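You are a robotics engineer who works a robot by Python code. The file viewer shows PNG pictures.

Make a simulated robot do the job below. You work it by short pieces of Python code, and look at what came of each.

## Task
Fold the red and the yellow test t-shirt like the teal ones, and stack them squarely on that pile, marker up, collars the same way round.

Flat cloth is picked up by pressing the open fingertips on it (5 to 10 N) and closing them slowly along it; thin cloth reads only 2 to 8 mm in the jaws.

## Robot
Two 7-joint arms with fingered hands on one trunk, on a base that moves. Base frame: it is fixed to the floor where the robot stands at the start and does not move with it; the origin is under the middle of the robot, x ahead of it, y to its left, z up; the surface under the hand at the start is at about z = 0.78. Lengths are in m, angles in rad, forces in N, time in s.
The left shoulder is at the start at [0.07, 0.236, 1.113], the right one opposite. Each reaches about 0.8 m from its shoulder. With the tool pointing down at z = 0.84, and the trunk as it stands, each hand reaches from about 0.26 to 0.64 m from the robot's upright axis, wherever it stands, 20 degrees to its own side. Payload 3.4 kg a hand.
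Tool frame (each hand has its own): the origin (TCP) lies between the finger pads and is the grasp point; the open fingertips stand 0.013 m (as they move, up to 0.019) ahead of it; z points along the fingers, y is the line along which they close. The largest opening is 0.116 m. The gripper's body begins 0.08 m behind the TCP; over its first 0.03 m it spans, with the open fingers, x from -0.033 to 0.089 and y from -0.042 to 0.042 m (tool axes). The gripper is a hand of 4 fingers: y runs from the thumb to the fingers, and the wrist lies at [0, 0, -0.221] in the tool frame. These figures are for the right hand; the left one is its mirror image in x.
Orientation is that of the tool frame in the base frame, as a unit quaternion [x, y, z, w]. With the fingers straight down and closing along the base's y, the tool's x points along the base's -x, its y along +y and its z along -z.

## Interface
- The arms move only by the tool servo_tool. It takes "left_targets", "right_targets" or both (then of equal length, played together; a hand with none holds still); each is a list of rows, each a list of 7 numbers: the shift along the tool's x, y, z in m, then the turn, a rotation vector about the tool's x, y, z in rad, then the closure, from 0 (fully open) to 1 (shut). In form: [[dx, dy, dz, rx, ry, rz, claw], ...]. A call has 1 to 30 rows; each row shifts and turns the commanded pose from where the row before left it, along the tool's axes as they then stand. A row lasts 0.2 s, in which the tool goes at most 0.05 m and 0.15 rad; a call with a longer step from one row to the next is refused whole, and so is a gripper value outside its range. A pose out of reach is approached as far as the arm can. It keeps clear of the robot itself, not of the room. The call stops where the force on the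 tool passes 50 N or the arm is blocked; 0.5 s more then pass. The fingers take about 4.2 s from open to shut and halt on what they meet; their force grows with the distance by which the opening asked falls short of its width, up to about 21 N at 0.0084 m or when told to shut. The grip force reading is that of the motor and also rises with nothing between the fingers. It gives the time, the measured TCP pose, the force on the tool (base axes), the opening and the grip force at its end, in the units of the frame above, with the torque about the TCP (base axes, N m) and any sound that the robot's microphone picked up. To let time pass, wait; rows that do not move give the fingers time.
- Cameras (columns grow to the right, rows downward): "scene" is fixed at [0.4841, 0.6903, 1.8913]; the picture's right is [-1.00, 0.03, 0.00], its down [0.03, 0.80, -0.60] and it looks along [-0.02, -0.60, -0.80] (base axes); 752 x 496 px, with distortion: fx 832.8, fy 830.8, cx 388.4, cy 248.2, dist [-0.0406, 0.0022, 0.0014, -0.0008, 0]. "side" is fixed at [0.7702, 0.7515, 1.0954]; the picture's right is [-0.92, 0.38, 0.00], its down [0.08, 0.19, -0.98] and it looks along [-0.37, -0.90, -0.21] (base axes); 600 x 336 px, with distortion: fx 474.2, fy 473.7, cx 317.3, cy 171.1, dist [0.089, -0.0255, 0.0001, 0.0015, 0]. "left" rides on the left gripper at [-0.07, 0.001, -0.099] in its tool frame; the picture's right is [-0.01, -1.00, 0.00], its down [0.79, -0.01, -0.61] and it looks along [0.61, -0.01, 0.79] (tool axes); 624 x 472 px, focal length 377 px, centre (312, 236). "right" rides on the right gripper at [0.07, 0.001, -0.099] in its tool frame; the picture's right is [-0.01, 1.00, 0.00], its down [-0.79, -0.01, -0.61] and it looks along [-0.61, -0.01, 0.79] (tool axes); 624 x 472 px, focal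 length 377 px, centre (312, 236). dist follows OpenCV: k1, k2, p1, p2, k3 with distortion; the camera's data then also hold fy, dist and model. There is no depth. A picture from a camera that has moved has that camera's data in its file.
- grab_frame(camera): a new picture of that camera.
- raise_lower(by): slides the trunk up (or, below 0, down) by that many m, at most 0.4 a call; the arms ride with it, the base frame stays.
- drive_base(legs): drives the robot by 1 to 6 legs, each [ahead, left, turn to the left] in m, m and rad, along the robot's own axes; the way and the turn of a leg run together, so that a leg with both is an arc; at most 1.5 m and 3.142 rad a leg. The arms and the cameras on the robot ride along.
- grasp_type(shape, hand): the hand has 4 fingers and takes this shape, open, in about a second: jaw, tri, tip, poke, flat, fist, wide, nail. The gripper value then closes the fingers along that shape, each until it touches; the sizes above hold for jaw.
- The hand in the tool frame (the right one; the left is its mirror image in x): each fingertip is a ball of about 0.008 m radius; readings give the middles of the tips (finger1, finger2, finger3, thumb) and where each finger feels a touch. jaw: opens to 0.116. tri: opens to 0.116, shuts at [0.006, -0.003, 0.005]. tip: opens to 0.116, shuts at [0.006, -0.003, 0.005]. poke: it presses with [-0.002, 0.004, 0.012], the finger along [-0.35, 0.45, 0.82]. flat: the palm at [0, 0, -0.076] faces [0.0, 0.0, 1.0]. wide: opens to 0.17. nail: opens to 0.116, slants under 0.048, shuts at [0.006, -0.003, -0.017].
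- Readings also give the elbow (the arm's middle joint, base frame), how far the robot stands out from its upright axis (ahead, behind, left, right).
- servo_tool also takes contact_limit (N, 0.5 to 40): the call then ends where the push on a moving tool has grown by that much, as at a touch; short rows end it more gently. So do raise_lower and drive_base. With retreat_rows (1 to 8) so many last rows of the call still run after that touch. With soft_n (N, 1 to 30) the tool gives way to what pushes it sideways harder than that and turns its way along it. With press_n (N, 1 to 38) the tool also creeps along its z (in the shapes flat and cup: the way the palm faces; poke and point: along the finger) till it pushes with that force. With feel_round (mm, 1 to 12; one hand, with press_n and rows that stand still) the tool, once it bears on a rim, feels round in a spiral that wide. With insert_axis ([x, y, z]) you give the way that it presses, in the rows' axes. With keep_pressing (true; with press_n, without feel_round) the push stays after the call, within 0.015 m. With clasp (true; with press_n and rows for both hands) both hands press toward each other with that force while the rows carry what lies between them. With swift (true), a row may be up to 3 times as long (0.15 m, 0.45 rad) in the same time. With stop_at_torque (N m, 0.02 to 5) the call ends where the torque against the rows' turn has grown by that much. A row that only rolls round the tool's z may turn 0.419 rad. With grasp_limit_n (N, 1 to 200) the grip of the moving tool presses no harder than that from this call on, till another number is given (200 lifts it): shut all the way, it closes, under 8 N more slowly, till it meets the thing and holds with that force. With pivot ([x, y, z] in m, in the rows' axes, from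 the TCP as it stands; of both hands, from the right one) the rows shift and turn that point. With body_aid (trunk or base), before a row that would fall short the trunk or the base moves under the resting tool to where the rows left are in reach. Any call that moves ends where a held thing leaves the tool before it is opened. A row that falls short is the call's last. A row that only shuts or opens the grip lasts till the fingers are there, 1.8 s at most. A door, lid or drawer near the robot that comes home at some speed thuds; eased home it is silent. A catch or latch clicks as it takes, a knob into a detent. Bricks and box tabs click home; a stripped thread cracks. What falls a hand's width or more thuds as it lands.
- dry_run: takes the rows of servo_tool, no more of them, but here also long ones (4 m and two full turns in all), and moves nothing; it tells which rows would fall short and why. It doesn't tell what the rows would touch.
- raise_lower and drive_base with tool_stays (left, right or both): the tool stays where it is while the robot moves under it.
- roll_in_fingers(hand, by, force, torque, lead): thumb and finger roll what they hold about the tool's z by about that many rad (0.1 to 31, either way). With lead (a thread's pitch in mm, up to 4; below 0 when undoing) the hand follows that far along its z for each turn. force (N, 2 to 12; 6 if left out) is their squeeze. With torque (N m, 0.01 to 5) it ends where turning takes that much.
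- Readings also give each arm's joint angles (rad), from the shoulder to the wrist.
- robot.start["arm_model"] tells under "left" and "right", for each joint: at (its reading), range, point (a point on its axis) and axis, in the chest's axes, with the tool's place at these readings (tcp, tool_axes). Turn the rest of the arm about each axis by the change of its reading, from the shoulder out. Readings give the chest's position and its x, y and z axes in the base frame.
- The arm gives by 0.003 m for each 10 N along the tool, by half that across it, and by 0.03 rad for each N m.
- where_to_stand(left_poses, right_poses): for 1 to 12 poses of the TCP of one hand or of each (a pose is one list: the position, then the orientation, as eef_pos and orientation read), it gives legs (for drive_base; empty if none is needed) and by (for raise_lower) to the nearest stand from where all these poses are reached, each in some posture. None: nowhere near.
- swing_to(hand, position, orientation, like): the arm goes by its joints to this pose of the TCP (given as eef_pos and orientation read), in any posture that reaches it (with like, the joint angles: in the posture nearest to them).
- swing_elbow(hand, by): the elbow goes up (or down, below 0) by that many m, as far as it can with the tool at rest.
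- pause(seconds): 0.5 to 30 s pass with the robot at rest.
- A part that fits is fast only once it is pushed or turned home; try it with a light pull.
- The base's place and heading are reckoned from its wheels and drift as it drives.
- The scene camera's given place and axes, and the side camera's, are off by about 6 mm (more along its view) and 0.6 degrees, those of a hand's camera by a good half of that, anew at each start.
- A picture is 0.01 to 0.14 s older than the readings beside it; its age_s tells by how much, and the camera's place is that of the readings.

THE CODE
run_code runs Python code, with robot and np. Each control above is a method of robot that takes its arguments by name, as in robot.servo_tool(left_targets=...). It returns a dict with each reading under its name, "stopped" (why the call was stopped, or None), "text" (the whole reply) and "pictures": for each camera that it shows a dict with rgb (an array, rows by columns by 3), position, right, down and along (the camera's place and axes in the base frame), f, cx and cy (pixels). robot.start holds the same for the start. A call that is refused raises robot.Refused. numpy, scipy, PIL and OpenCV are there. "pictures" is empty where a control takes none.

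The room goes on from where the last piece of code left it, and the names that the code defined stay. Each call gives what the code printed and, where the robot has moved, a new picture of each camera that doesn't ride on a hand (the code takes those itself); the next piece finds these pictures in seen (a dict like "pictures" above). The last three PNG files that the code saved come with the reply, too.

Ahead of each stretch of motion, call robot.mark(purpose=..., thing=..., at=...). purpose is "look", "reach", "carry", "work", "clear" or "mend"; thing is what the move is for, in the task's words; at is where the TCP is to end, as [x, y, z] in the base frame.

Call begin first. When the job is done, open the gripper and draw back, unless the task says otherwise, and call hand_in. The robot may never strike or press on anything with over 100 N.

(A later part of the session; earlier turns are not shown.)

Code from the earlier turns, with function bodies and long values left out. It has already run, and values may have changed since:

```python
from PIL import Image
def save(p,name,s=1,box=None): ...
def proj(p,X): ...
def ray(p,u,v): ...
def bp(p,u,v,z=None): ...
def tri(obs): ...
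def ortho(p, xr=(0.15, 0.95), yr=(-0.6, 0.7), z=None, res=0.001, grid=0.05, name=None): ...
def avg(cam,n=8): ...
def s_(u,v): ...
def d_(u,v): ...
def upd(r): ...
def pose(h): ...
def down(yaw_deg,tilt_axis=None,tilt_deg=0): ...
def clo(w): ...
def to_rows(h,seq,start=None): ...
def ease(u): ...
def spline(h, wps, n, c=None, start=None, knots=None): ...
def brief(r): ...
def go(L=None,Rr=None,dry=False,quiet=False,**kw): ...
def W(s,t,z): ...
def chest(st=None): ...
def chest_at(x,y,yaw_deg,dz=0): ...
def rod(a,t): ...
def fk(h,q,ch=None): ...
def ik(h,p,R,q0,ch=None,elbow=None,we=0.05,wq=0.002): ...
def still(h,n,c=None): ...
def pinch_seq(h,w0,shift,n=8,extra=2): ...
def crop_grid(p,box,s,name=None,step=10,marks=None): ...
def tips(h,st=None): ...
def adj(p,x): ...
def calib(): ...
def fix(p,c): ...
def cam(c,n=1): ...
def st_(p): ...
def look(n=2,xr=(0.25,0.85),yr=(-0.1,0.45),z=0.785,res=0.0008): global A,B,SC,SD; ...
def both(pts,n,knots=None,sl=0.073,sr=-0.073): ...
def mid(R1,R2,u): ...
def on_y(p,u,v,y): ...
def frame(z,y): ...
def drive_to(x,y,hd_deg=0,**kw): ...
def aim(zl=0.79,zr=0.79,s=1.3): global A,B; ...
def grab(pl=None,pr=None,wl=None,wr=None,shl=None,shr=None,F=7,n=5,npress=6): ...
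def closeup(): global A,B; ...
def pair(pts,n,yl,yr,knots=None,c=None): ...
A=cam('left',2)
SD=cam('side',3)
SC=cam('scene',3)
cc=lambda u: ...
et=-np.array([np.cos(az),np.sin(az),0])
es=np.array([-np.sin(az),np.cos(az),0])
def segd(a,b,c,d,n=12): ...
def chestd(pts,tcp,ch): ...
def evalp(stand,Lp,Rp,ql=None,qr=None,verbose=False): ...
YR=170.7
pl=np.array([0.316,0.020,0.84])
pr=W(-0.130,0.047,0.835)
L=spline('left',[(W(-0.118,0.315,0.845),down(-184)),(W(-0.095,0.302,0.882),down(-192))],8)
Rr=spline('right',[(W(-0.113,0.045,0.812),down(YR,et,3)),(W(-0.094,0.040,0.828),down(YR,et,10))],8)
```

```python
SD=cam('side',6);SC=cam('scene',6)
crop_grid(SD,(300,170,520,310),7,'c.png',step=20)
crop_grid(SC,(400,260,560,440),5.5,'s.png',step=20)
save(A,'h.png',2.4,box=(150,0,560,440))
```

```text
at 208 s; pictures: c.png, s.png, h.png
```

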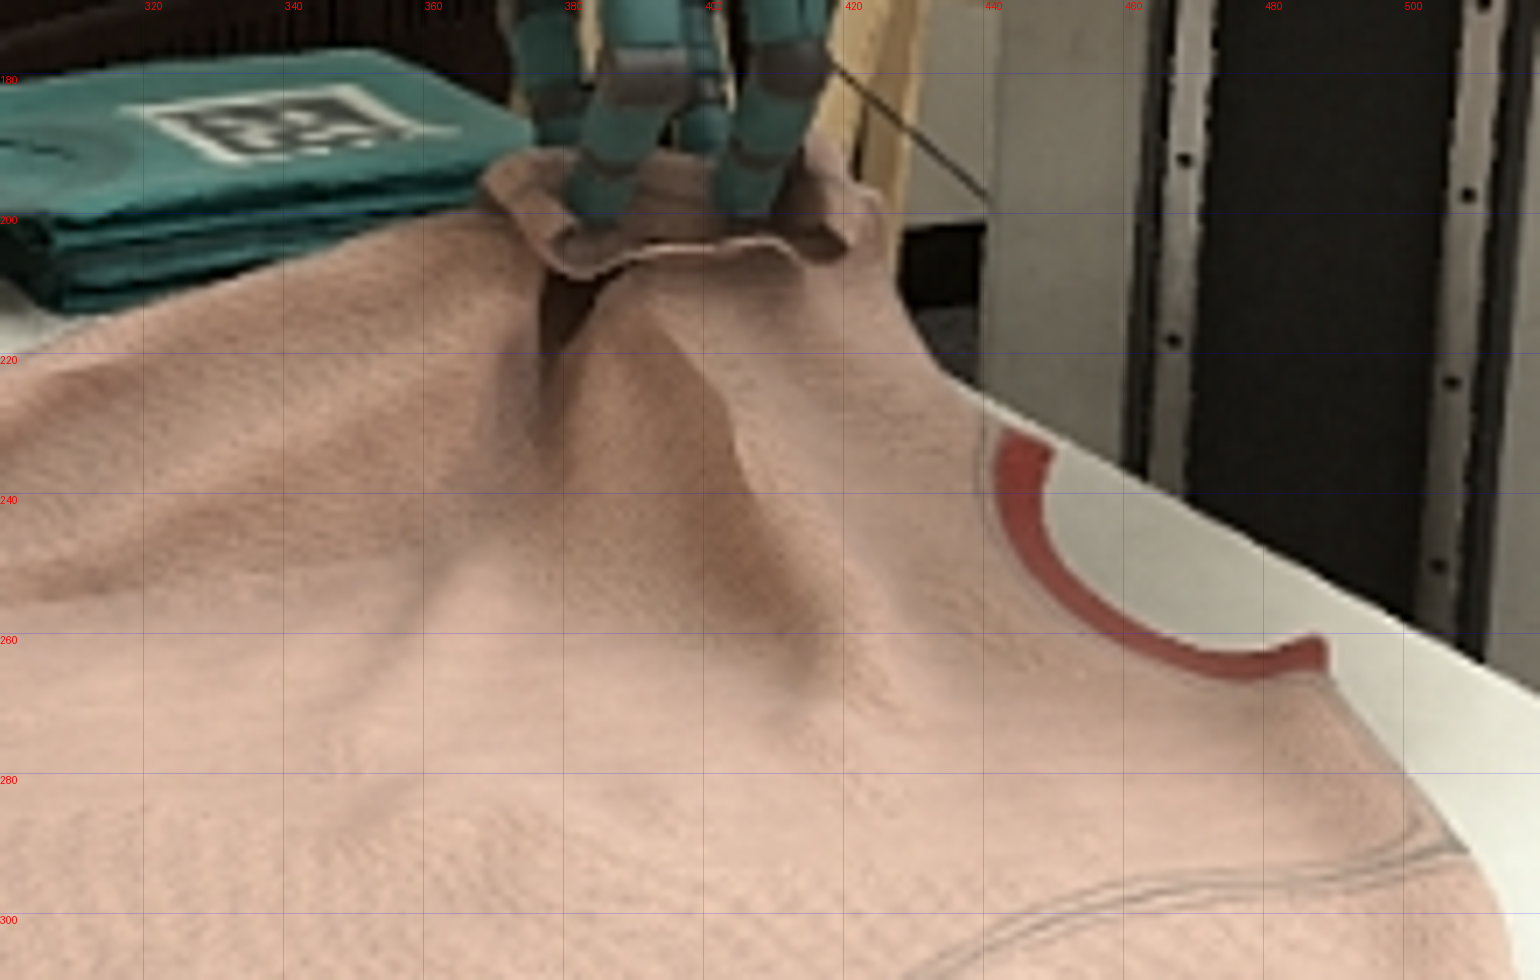

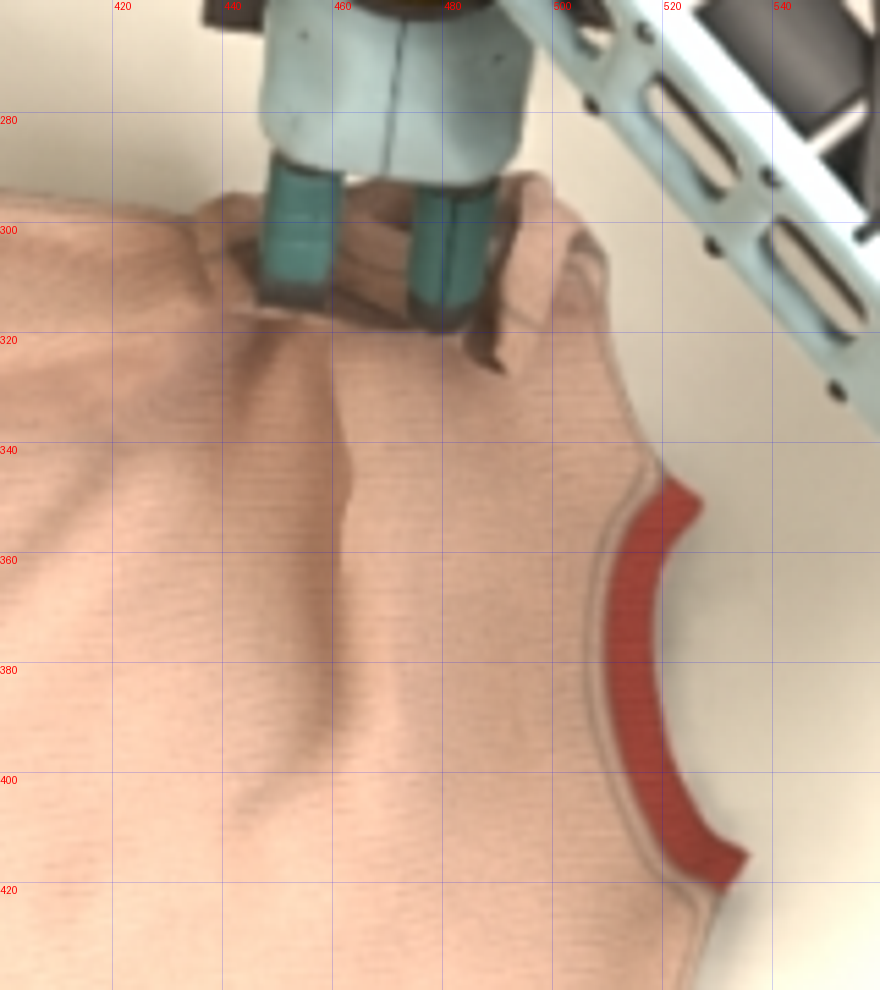

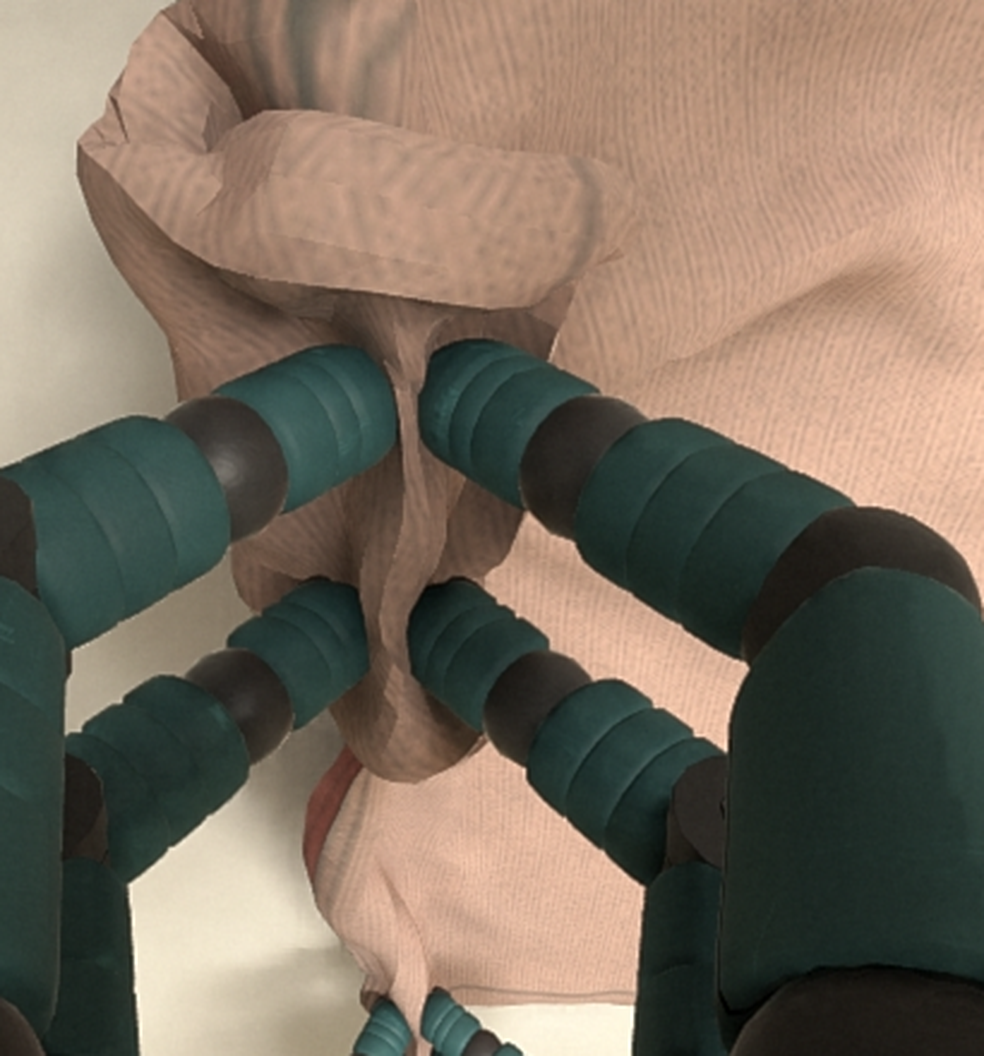

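```python
robot.mark(purpose="mend",thing="red t-shirt, lay right side back and free the sleeve",at=list(W(-0.135,0.322,0.803)))
L=spline('left',[(W(-0.122,0.315,0.845),down(-186)),(W(-0.134,0.322,0.804),down(-183))],7)
Rr=spline('right',[(W(-0.118,0.044,0.815),down(YR,et,3)),(W(-0.128,0.046,0.802),down(YR))],7)
pL=L[-1]
L+=[(pL[0],pL[1],clo(0.012)),(pL[0],pL[1],clo(0.024)),(pL[0]+[0,0,0.002],pL[1],clo(0.034)),(pL[0]+[0,0.002,0.012],pL[1],clo(0.034)),(pL[0]+[0,0.004,0.024],pL[1],clo(0.034))]
Rr+=[Rr[-1]]*5
r=go(L,Rr)
look(3,xr=(0.2,0.75),yr=(-0.15,0.4))
crop_grid(SD,(300,170,520,310),7,'c.png',step=20)
```

```text
t 212.0 stopped: None base [0.0844, -0.0146, 0.653] chest z 1.2727
  left [0.3139, 0.0119, 0.8273] F [-0.4, 0.0, 0.4] w 0.0343 g 0.0 q [0.478, -0.082, -1.545, 1.628, 0.475, -1.707, -0.667] elb [0.125, 0.253, 1.033]
  right [0.5869, -0.0315, 0.802] F [-0.4, 0.2, 0.6] w 0.0113 g 20.9 q [1.374, 1.079, -2.147, 1.763, -1.866, 0.864, 0.066] elb [0.535, -0.253, 1.228]
  | left joints allow a turn about the tool's z of: [2.793, -0.698]
  | right joints allow a turn about the tool's z of: [2.967, -2.967]
at 212 s; pictures: scene, side, h.png, o.png, c.png
```

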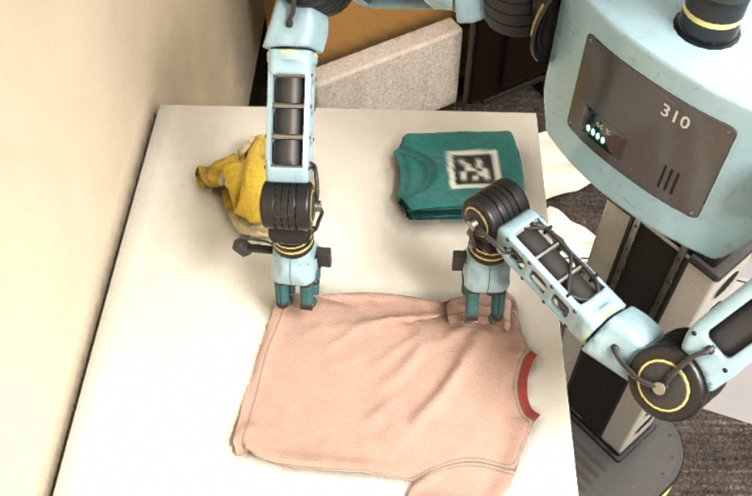

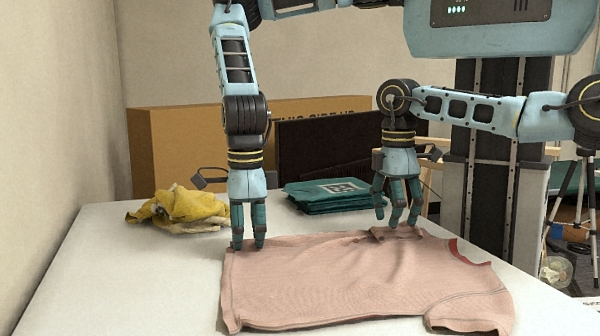

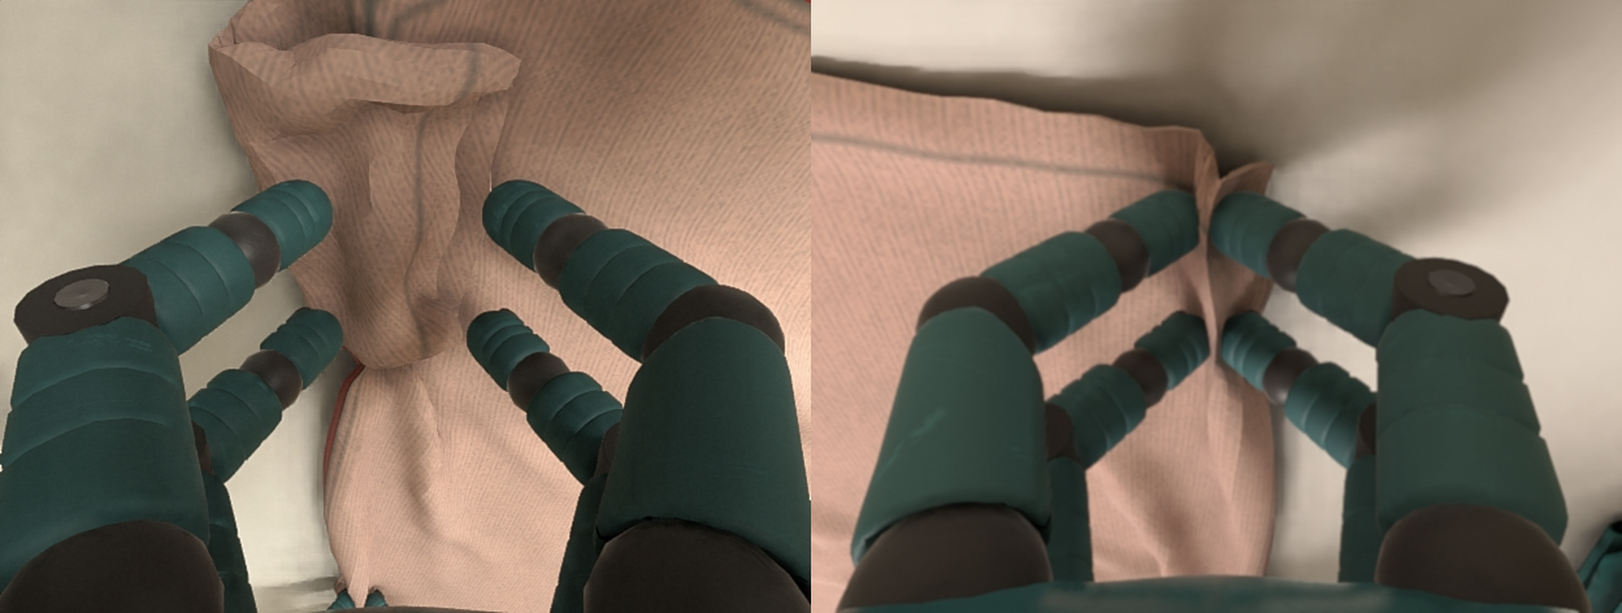

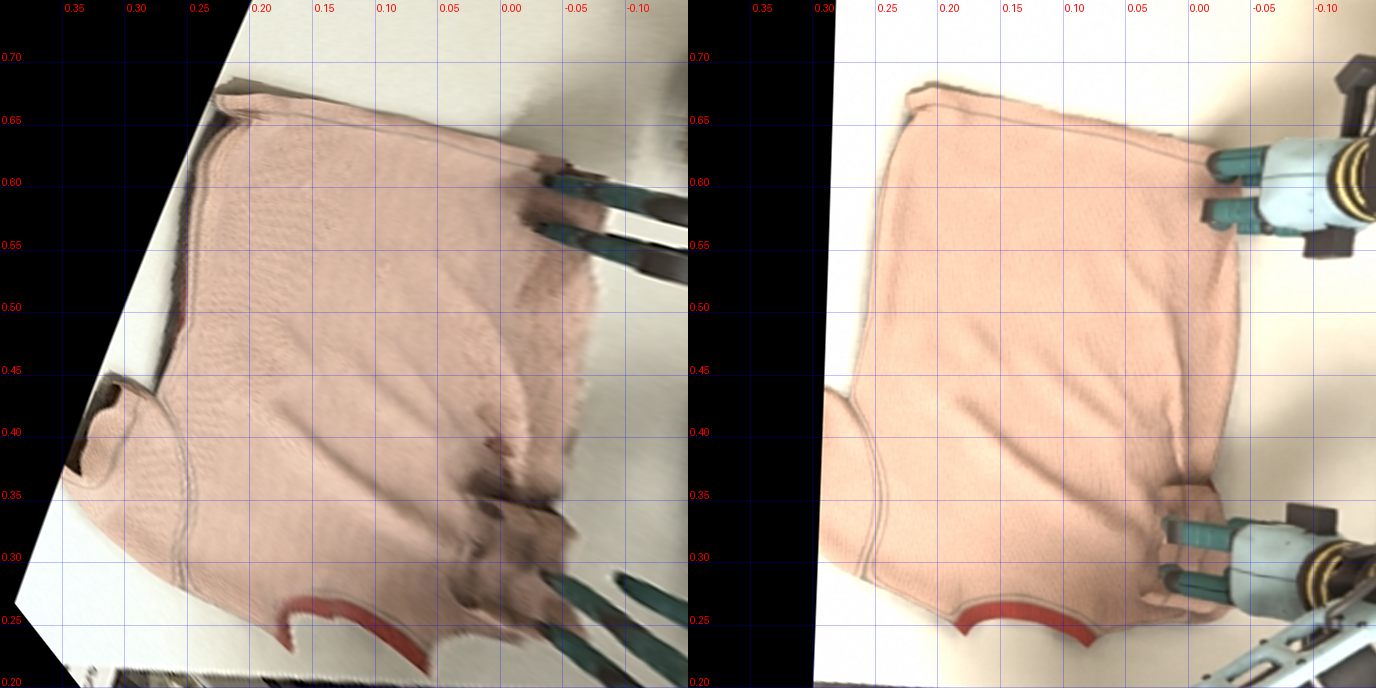

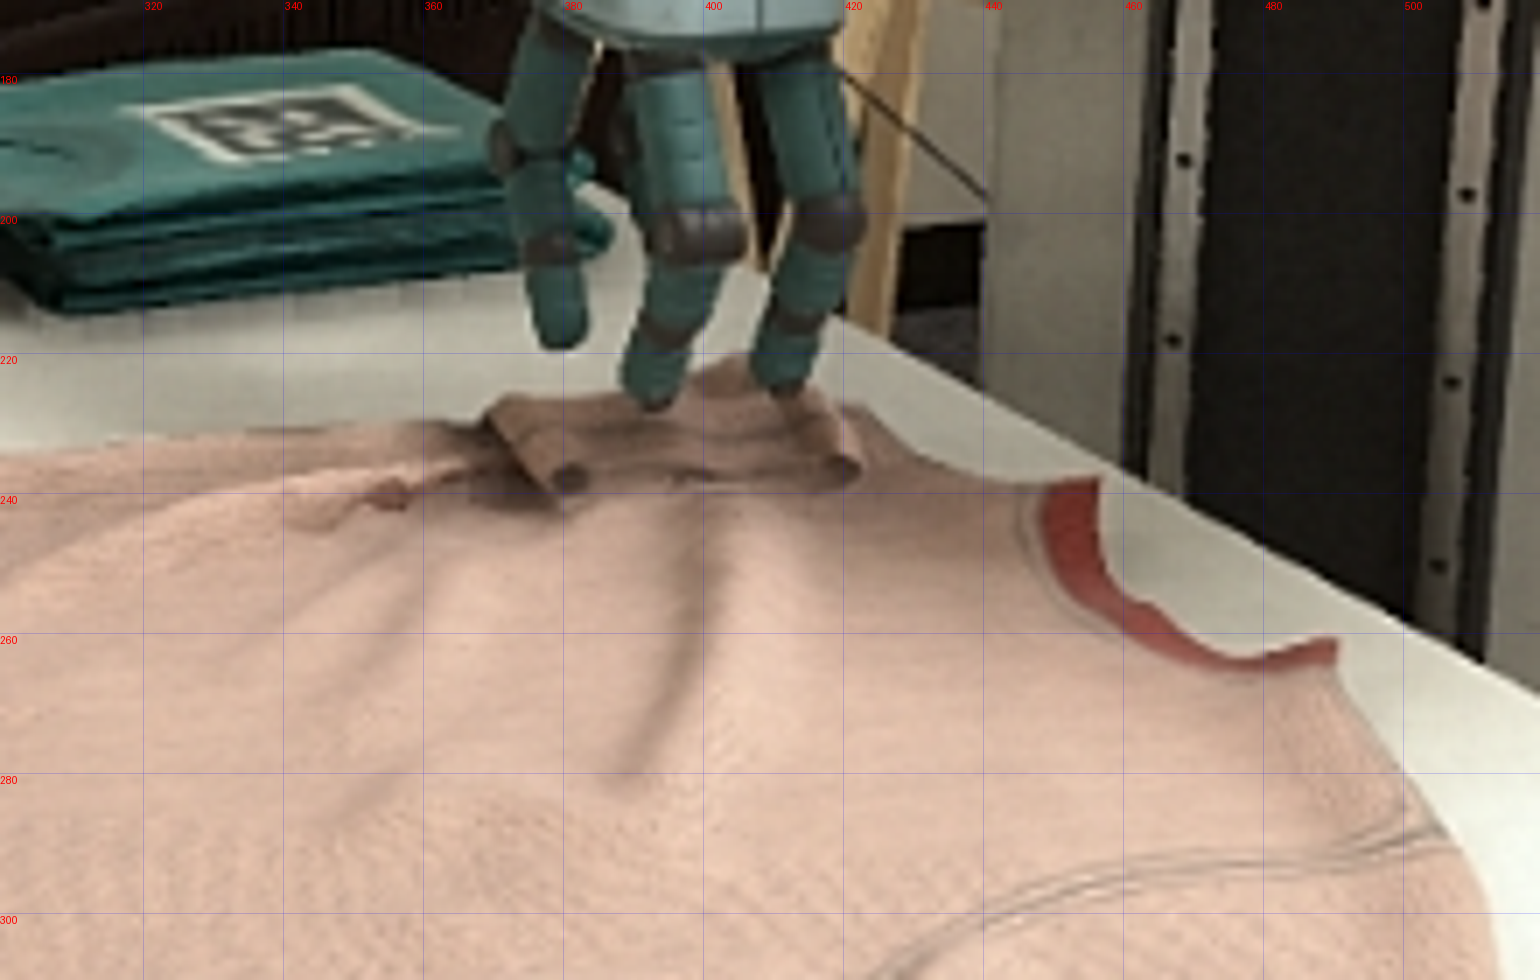

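```python
SD=cam('side',8);SC=cam('scene',6);A=cam('left',3)
crop_grid(A,(140,0,460,330),3.2,'h.png',step=20)
crop_grid(SD,(350,205,440,255),16,'c.png',step=5)
def epi(p1,u,v,p2,zs=(0.785,0.79,0.795,0.80,0.805,0.81,0.815)):
    for z in zs:
        X=bp(p1,u,v,z); print('  ',X.round(4),proj(p2,X).round(1))
for nm,(u,v) in dict(upper=(352,123),lower=(382,123),upper2=(340,200),lower2=(362,200),cuffA=(358,240),ridge=(290,140),cuffB=(400,45)).items():
    print(nm); epi(A,u,v,SD)
```

```text
upper
   [0.2979 0.028  0.785 ] [407.1 238.5]
   [0.296  0.0275 0.79  ] [408.  235.7]
   [0.2941 0.0271 0.795 ] [408.8 233. ]
   [0.2922 0.0266 0.8   ] [409.6 230.2]
   [0.2903 0.0261 0.805 ] [410.4 227.5]
   [0.2883 0.0256 0.81  ] [411.3 224.7]
   [0.2864 0.0251 0.815 ] [412.1 222. ]
lower
   [0.2985 0.0396 0.785 ] [410.3 240.5]
   [0.2965 0.0387 0.79  ] [411.  237.7]
   [0.2946 0.0378 0.795 ] [411.8 234.8]
   [0.2927 0.0369 0.8   ] [412.5 232. ]
   [0.2907 0.036  0.805 ] [413.2 229.1]
   [0.2888 0.0351 0.81  ] [413.9 226.3]
   [0.2869 0.0342 0.815 ] [414.7 223.5]
upper2
   [0.3325 0.0234 0.785 ] [389.7 240. ]
   [0.3294 0.0231 0.79  ] [391.2 237.2]
   [0.3262 0.0228 0.795 ] [392.7 234.4]
   [0.3231 0.0225 0.8   ] [394.1 231.6]
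   [0.32   0.0221 0.805 ] [395.6 228.8]
   [0.3168 0.0218 0.81  ] [397.  225.9]
   [0.3137 0.0215 0.815 ] [398.5 223.1]
lower2
   [0.333  0.0331 0.785 ] [392.2 241.8]
   [0.3298 0.0325 0.79  ] [393.6 238.9]
   [0.3267 0.0318 0.795 ] [395. 236.]
   [0.3235 0.0311 0.8   ] [396.4 233.1]
   [0.3204 0.0305 0.805 ] [397.8 230.2]
   [0.3172 0.0298 0.81  ] [399.1 227.3]
   [0.314  0.0291 0.815 ] [400.5 224.4]
cuffA
   [0.3554 0.032  0.785 ] [381.3 243.2]
   [0.3514 0.0314 0.79  ] [383.  240.2]
   [0.3475 0.0308 0.795 ] [384.8 237.2]
   [0.3435 0.0301 0.8   ] [386.6 234.2]
   [0.3396 0.0295 0.805 ] [388.4 231.3]
   [0.3356 0.0289 0.81  ] [390.2 228.3]
   [0.3317 0.0283 0.815 ] [392.  225.4]
ridge
   [0.3037 0.0037 0.785 ] [397.5 234.7]
   [0.3016 0.004  0.79  ] [398.7 232.2]
   [0.2994 0.0044 0.795 ] [399.8 229.6]
   [0.2973 0.0048 0.8   ] [401. 227.]
   [0.2952 0.0052 0.805 ] [402.1 224.5]
   [0.2931 0.0056 0.81  ] [403.3 221.9]
   [0.291  0.0059 0.815 ] [404.4 219.3]
cuffB
   [0.2714 0.0439 0.785 ] [424.1 239.4]
   [0.2704 0.0428 0.79  ] [424.3 236.6]
   [0.2695 0.0418 0.795 ] [424.6 233.8]
   [0.2685 0.0407 0.8   ] [424.8 231. ]
   [0.2675 0.0397 0.805 ] [425.  228.2]
   [0.2665 0.0386 0.81  ] [425.2 225.5]
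   [0.2655 0.0376 0.815 ] [425.5 222.7]
at 212 s; pictures: h.png, c.png
```

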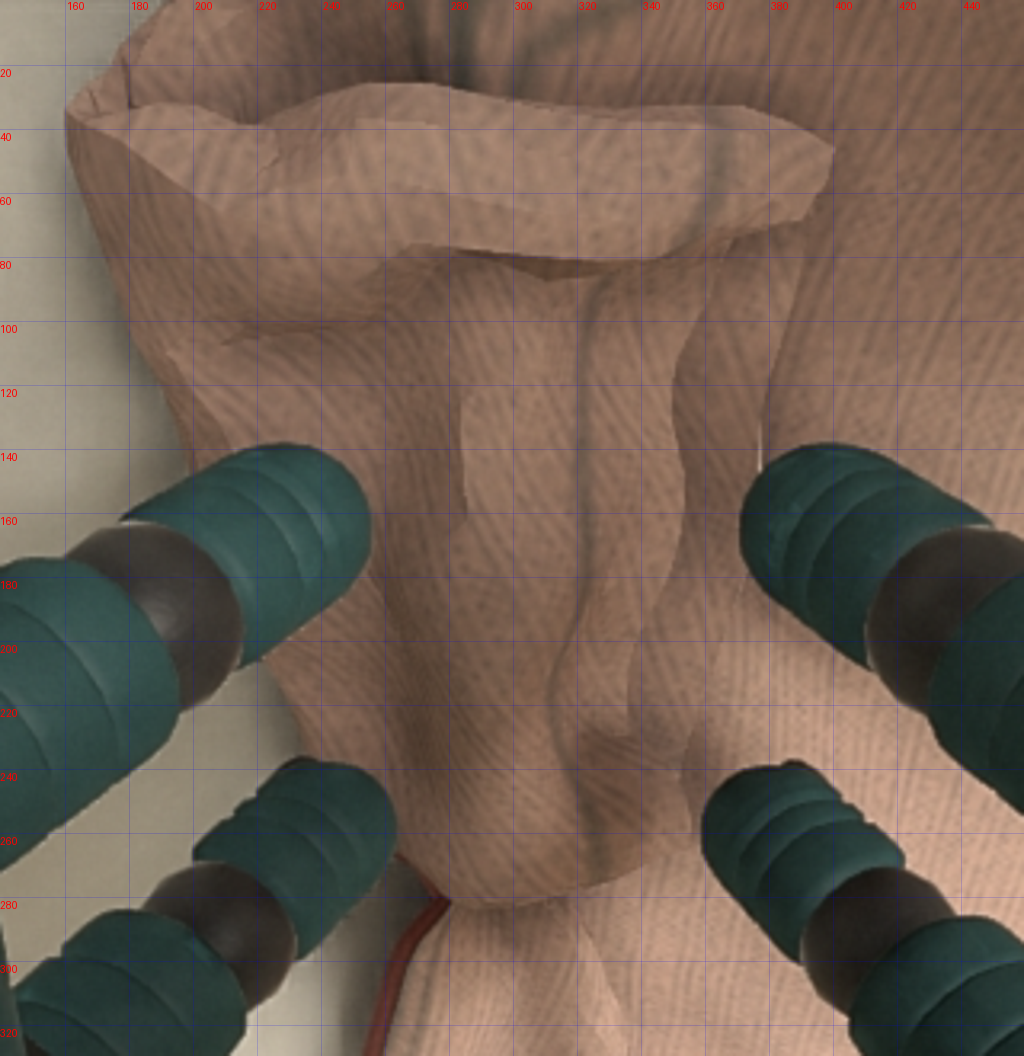

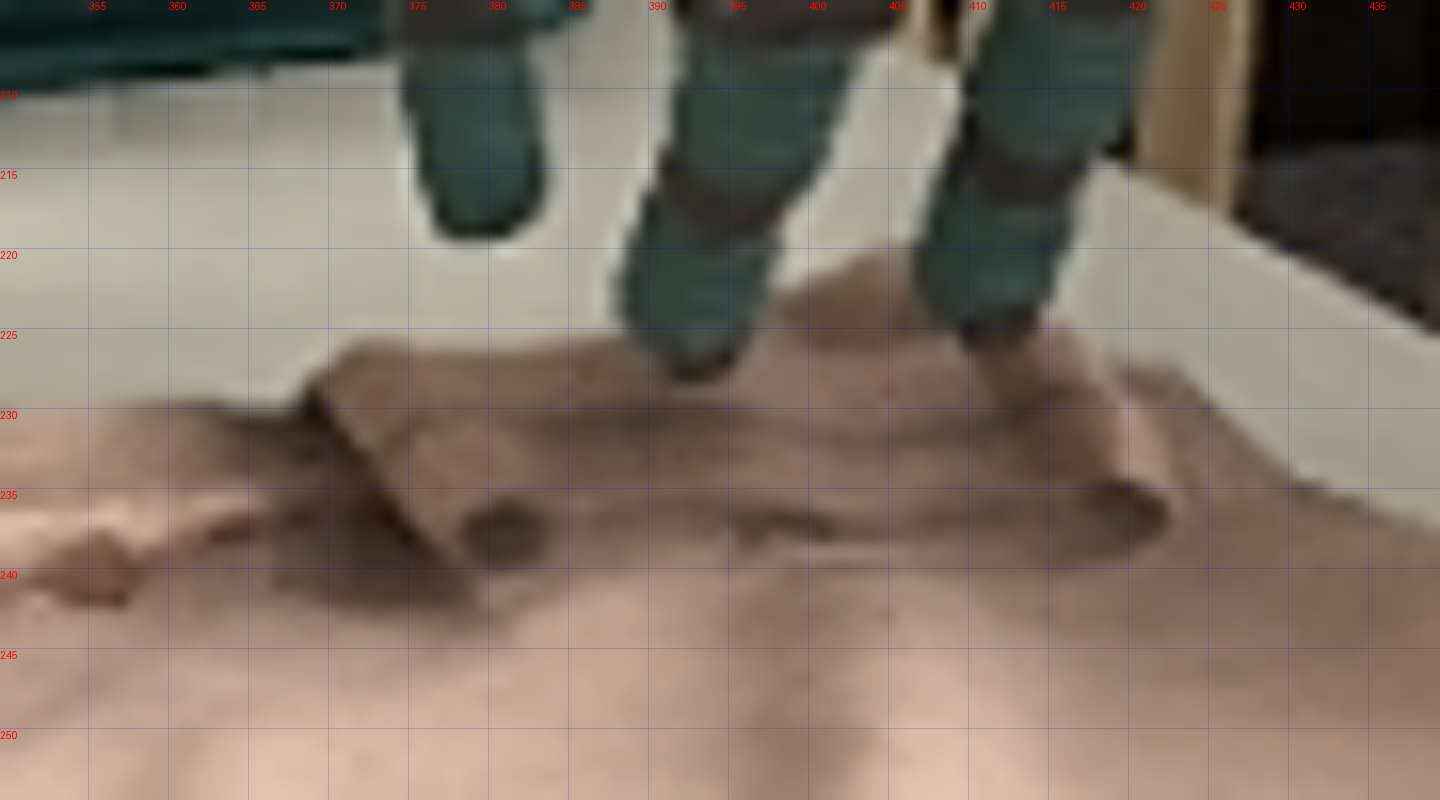

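```python
def tcp_tip(tip,R,yt): return np.array(tip)-R.apply([0,yt,0.005])
dirv=np.array([0.22,-0.975,0]); ax=np.cross(dirv,[0,0,1.0])   # positive tilt: fingers point along dirv
yaw=-167.3
print(down(yaw,ax,28).apply([0,0,1]),down(yaw).apply([0,1,0]))
p0=np.array([0.306,0.036,0])
def tp(d,z,tl): 
    R=down(yaw,ax,tl); return (tcp_tip(p0+dirv*d+[0,0,z],R,-0.028),R)
robot.mark(purpose="mend",thing="red t-shirt, turn the right sleeve outward",at=list(tp(0.125,0.80,30)[0]))
L1=spline('left',[tp(-0.016,0.812,22),tp(-0.014,0.797,28)],6,c=clo(0.04))
L2=spline('left',[tp(0.015,0.797,29),tp(0.04,0.801,30),tp(0.065,0.803,30),tp(0.095,0.798,30),tp(0.125,0.797,30),tp(0.138,0.812,28)],14,c=clo(0.04),start=L1[-1][:2])
r=go(L1+L2,dry=True)
```

```text
[ 0.1033 -0.458  -0.8829] [ 0.2198 -0.9755  0.    ]
left_targets n 20 max step 0.018 0.145
every row is in reach
left fingertips at the last pose, as now bent (base frame): [[0.327, -0.149, 0.837], [0.365, -0.14, 0.838], [0.355, -0.097, 0.814], [0.318, -0.105, 0.814]]
at 212 s; pictures: scene, side
```

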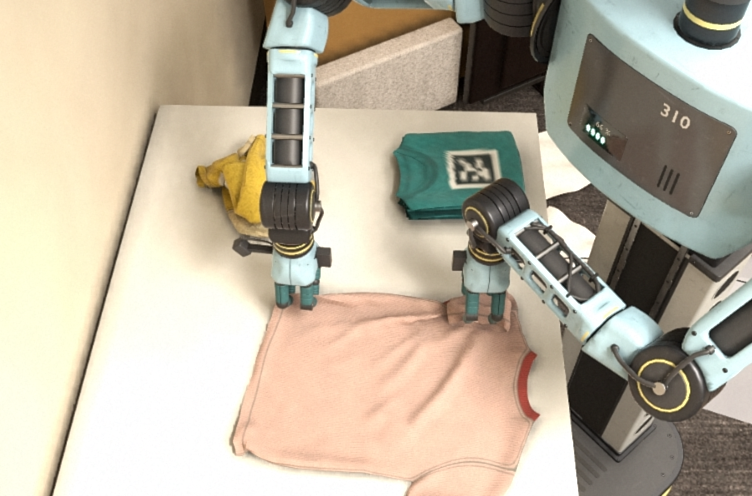

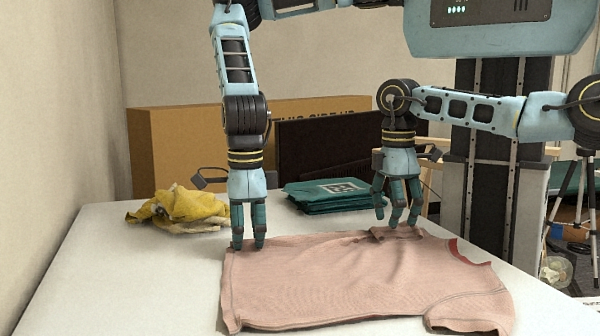

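```python
r=go(L1+L2[:6])
print(tips('left'))
A=cam('left',2);SD=cam('side',4);SC=cam('scene',3);B=cam('right',2)
save(np.hstack([A['rgb'],B['rgb']]),'h.png',1.3)
crop_grid(SD,(300,170,520,310),6,'c.png',step=20)
```

```text
t 215.0 stopped: None base [0.0844, -0.0146, 0.653] chest z 1.2727
  left [0.3208, -0.0319, 0.8206] F [-1.4, -0.3, -1.8] w 0.0402 g 0.0 q [0.288, 0.112, -1.351, 1.717, 0.623, -1.246, -0.67] elb [0.06, 0.271, 1.011]
  right [0.5869, -0.0314, 0.802] F [-0.4, 0.1, 0.3] w 0.0113 g 21.4 q [1.374, 1.079, -2.147, 1.763, -1.866, 0.864, 0.066] elb [0.535, -0.253, 1.228]
  | left joints allow a turn about the tool's z of: [3.665, -1.92]
[[ 0.3074 -0.0618  0.8309]
 [ 0.3449 -0.0546  0.8306]
 [ 0.3354 -0.0067  0.8018]
 [ 0.298  -0.0154  0.8028]]
at 215 s; pictures: scene, side, h.png, c.png
```

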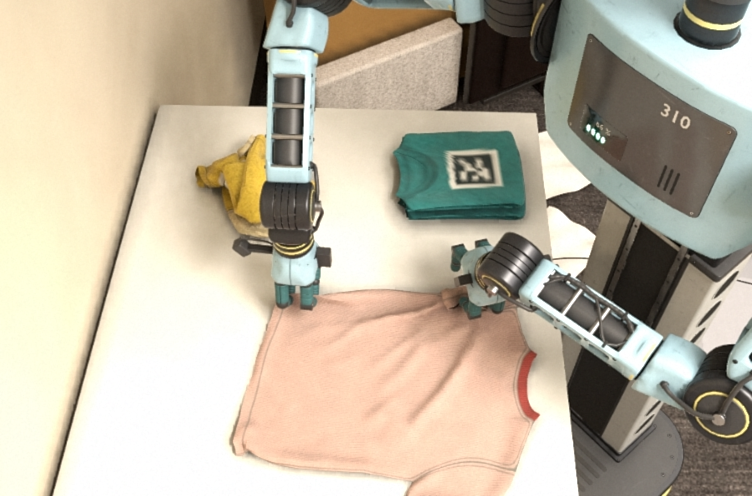

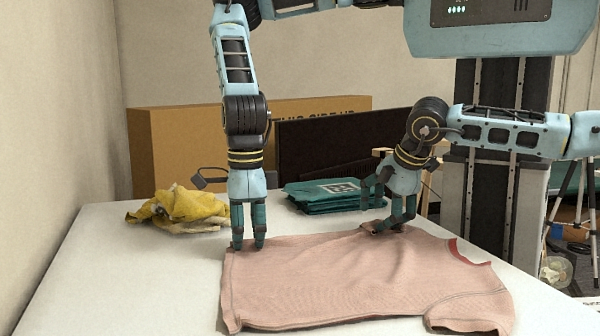

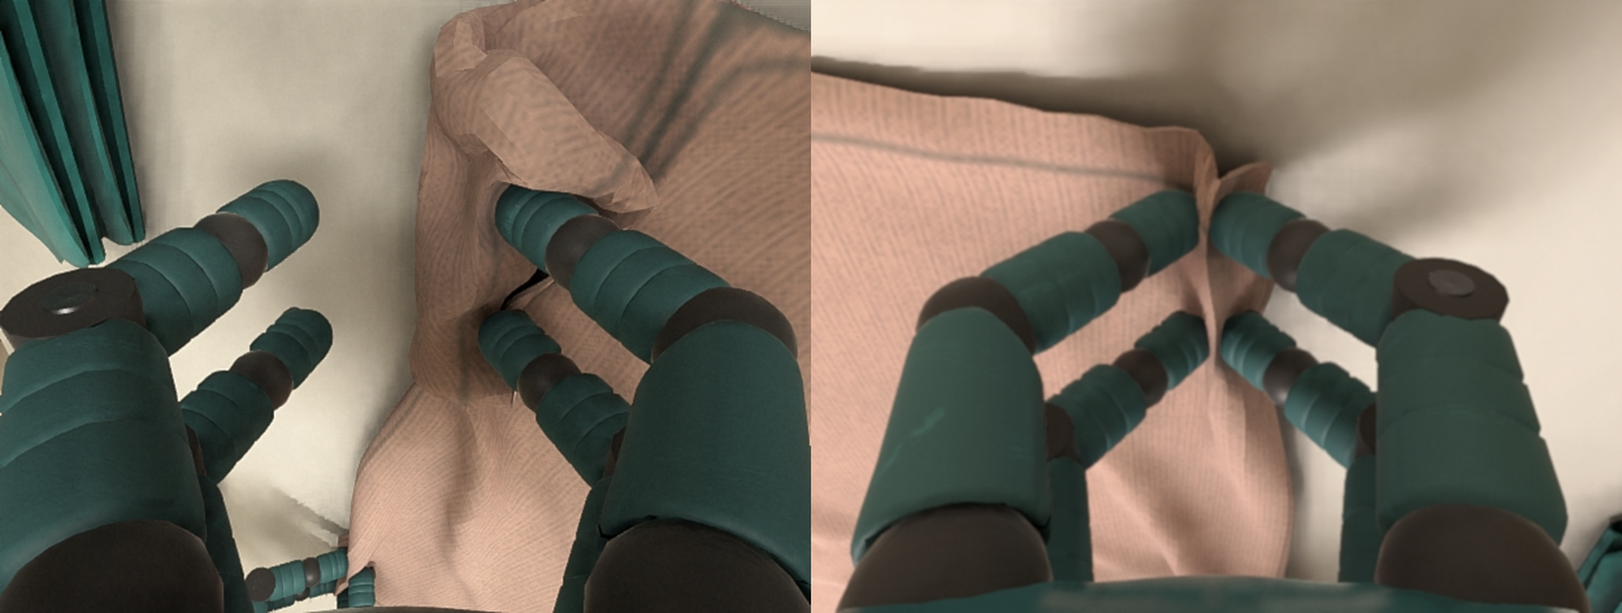

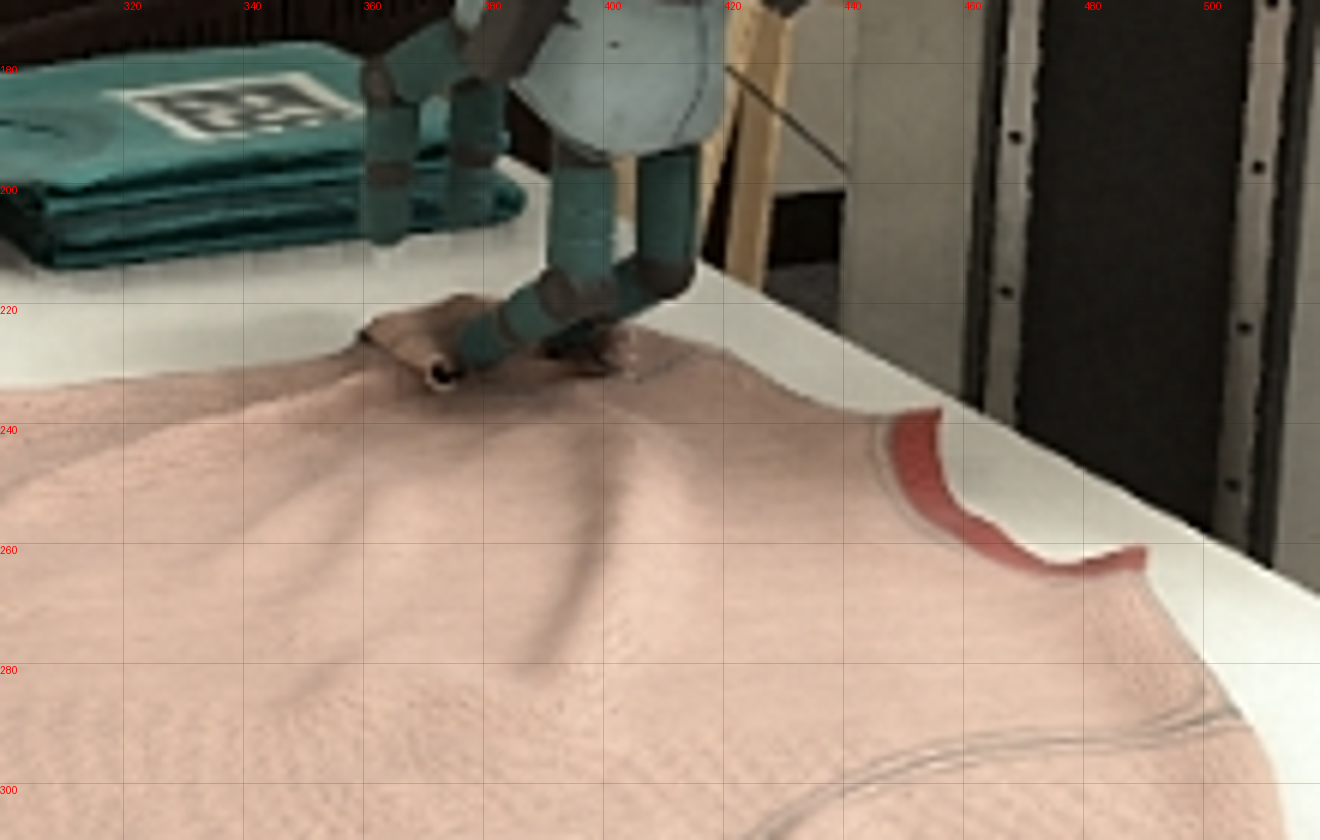

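```python
L2=spline('left',[tp(0.075,0.801,30),tp(0.105,0.797,30),tp(0.14,0.795,30),tp(0.152,0.815,28)],10,c=clo(0.04))
r=go(L2)
print(tips('left'))
A=cam('left',2);SD=cam('side',4);SC=cam('scene',3);B=cam('right',2)
save(np.hstack([A['rgb'],B['rgb']]),'h.png',1.3)
crop_grid(SD,(300,170,520,310),6,'c.png',step=20)
```

```text
t 217.5 stopped: None base [0.0845, -0.0146, 0.653] chest z 1.2732
  left [0.3419, -0.122, 0.8137] F [0.4, -0.6, -1.8] w 0.0402 g 0.1 q [0.632, -0.19, -1.777, 1.415, 0.799, -0.97, -0.293] elb [0.163, 0.246, 1.057]
  right [0.587, -0.0316, 0.8018] F [-0.3, 0.4, 0.3] w 0.0113 g 20.6 q [1.374, 1.077, -2.147, 1.761, -1.868, 0.864, 0.068] elb [0.535, -0.253, 1.228]
  | left hand out of reach, approached as far as the arm can: row 8 (row 8: the arm would meet the robot's body; short by 0.008 m and 0.017 rad)
  | left joints allow a turn about the tool's z of: [1.745, 0.0]
[[ 0.3287 -0.152   0.8239]
 [ 0.3661 -0.1445  0.8237]
 [ 0.3564 -0.0967  0.7949]
 [ 0.319  -0.1056  0.7959]]
at 218 s; pictures: scene, side, h.png, c.png
```

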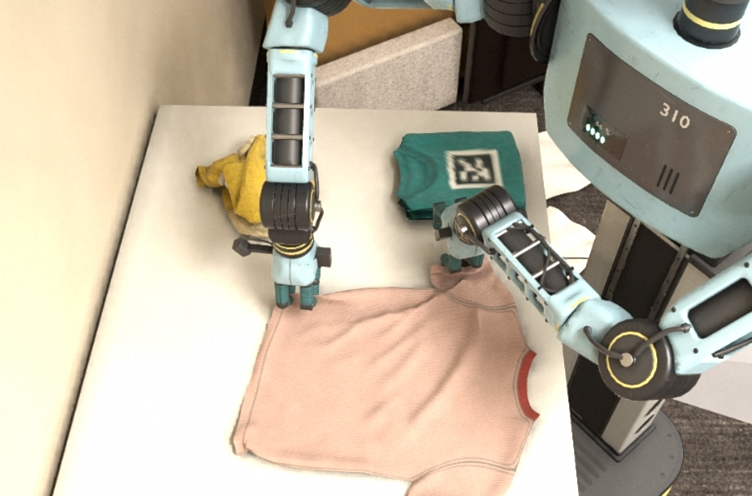

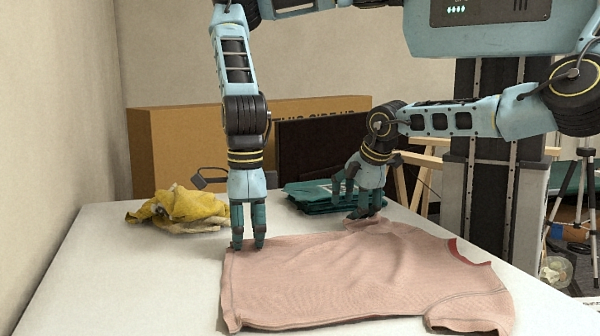

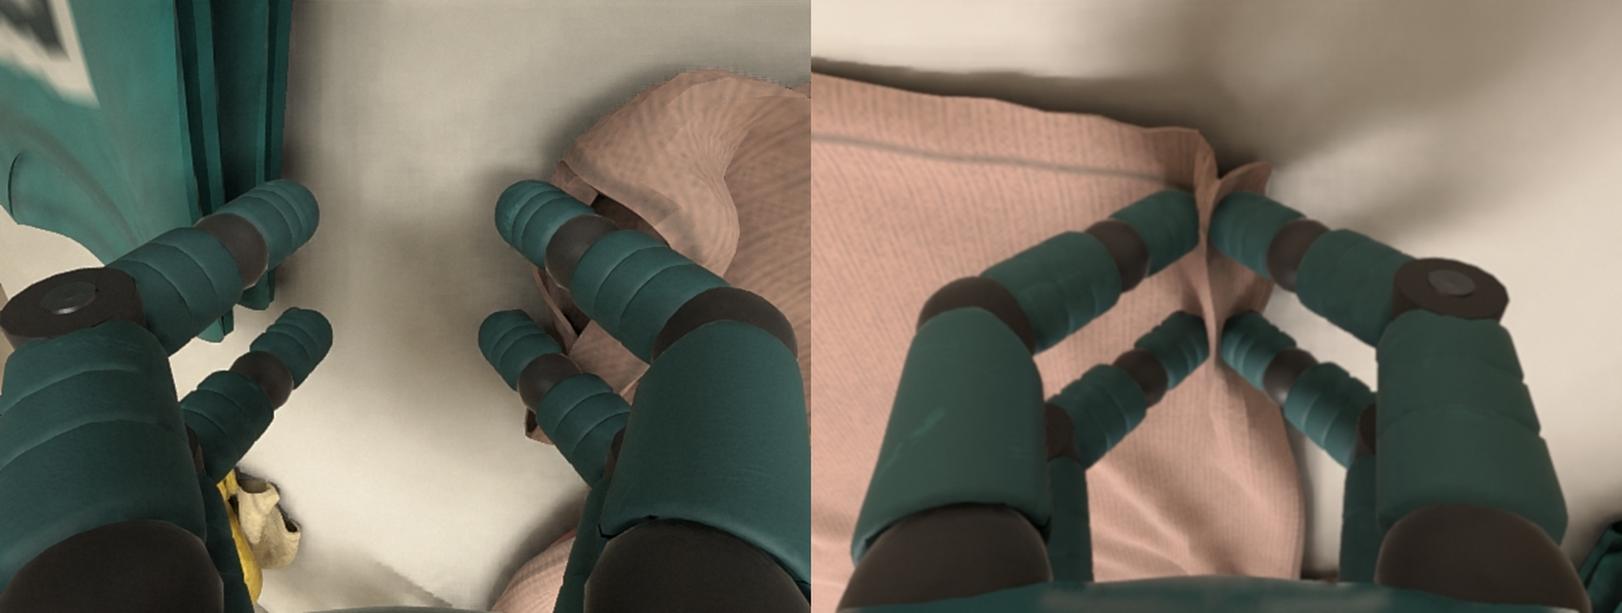

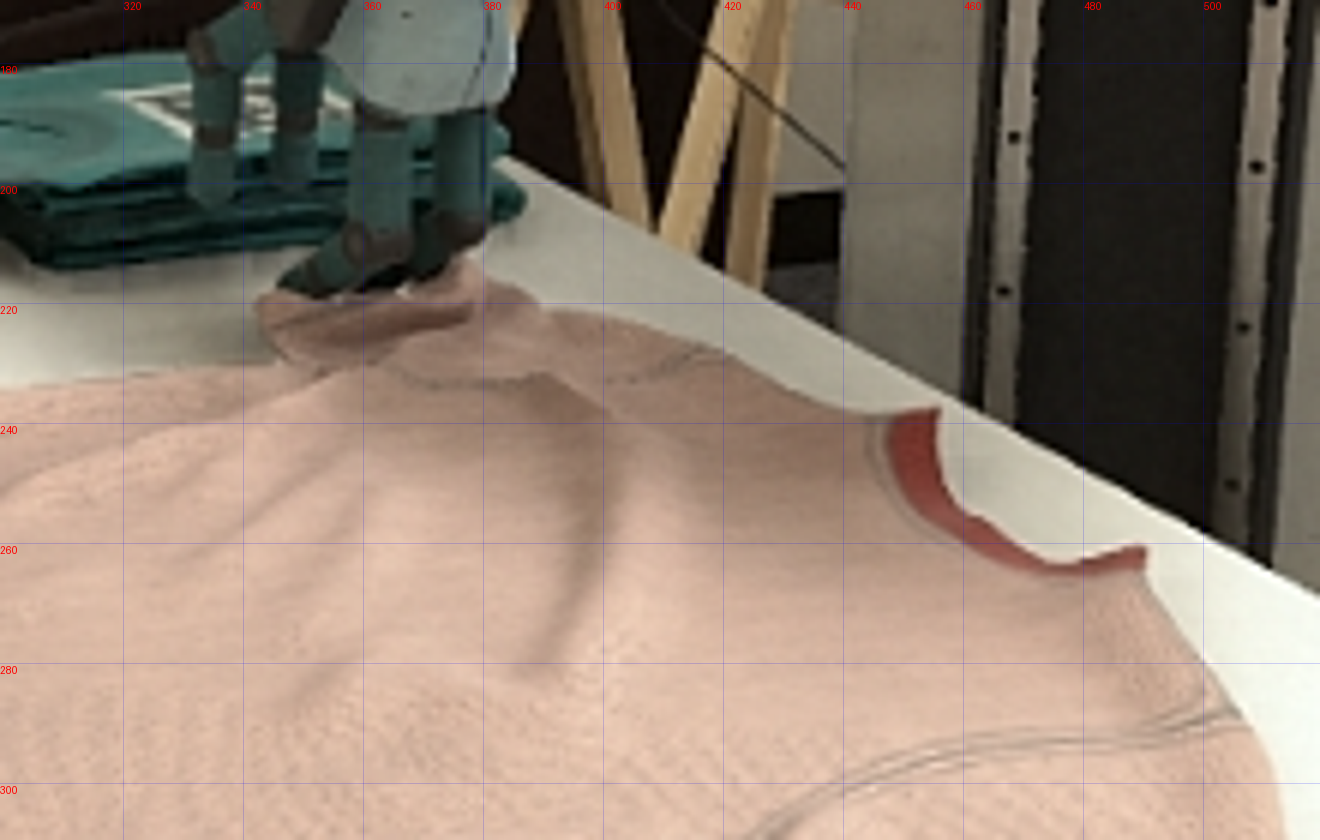

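```python
robot.mark(purpose="reach",thing="red t-shirt, right sleeve",at=[0.335,-0.06,0.80])
p,R=pose('left')
L=spline('left',[(p+[0,0.004,0.03],down(yaw,ax,30)),(np.array([0.335,-0.065,0.852]),down(-175,ax,18))],6,c=clo(0.034))
r=go(L,dry=True)
r=go(L)
A=cam('left',3);SD=cam('side',4);SC=cam('scene',3)
TL=tips('left');TL[:,2]=0.787
crop_grid(A,(0,0,624,472),2,'h.png',step=50,marks=TL)
crop_grid(SD,(300,170,520,310),6,'c.png',step=20)
save(np.hstack([ortho(A,xr=(0.2,0.5),yr=(-0.17,0.1),z=0.788,res=0.0004,grid=0.025),ortho(SC,xr=(0.2,0.5),yr=(-0.17,0.1),z=0.788,res=0.0004,grid=0.025)]),'o.png')
```

```text
left_targets n 6 max step 0.019 0.085
every row is in reach
left fingertips at the last pose, as now bent (base frame): [[0.319, -0.094, 0.855], [0.356, -0.091, 0.857], [0.352, -0.038, 0.84], [0.314, -0.041, 0.838]]
t 218.5 stopped: stopped in row 3 (left hand): the held thing left the tool; the commanded pose is now the measured one base [0.0844, -0.0146, 0.653] chest z 1.2731
  left [0.3414, -0.1125, 0.8459] F [-0.7, -0.6, -2.7] w 0.0324 g 0.1 q [0.691, -0.176, -1.745, 1.529, 0.82, -1.082, -0.267] elb [0.172, 0.257, 1.067]
  right [0.587, -0.0315, 0.8019] F [-0.4, 0.1, 0.4] w 0.0113 g 21.0 q [1.374, 1.079, -2.147, 1.763, -1.868, 0.864, 0.068] elb [0.535, -0.253, 1.228]
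  | left joints allow a turn about the tool's z of: [2.618, -0.524]
  | stopped in row 3 (left hand): the held thing left the tool; the commanded pose is now the measured one
at 219 s; pictures: scene, side, h.png, c.png, o.png
```

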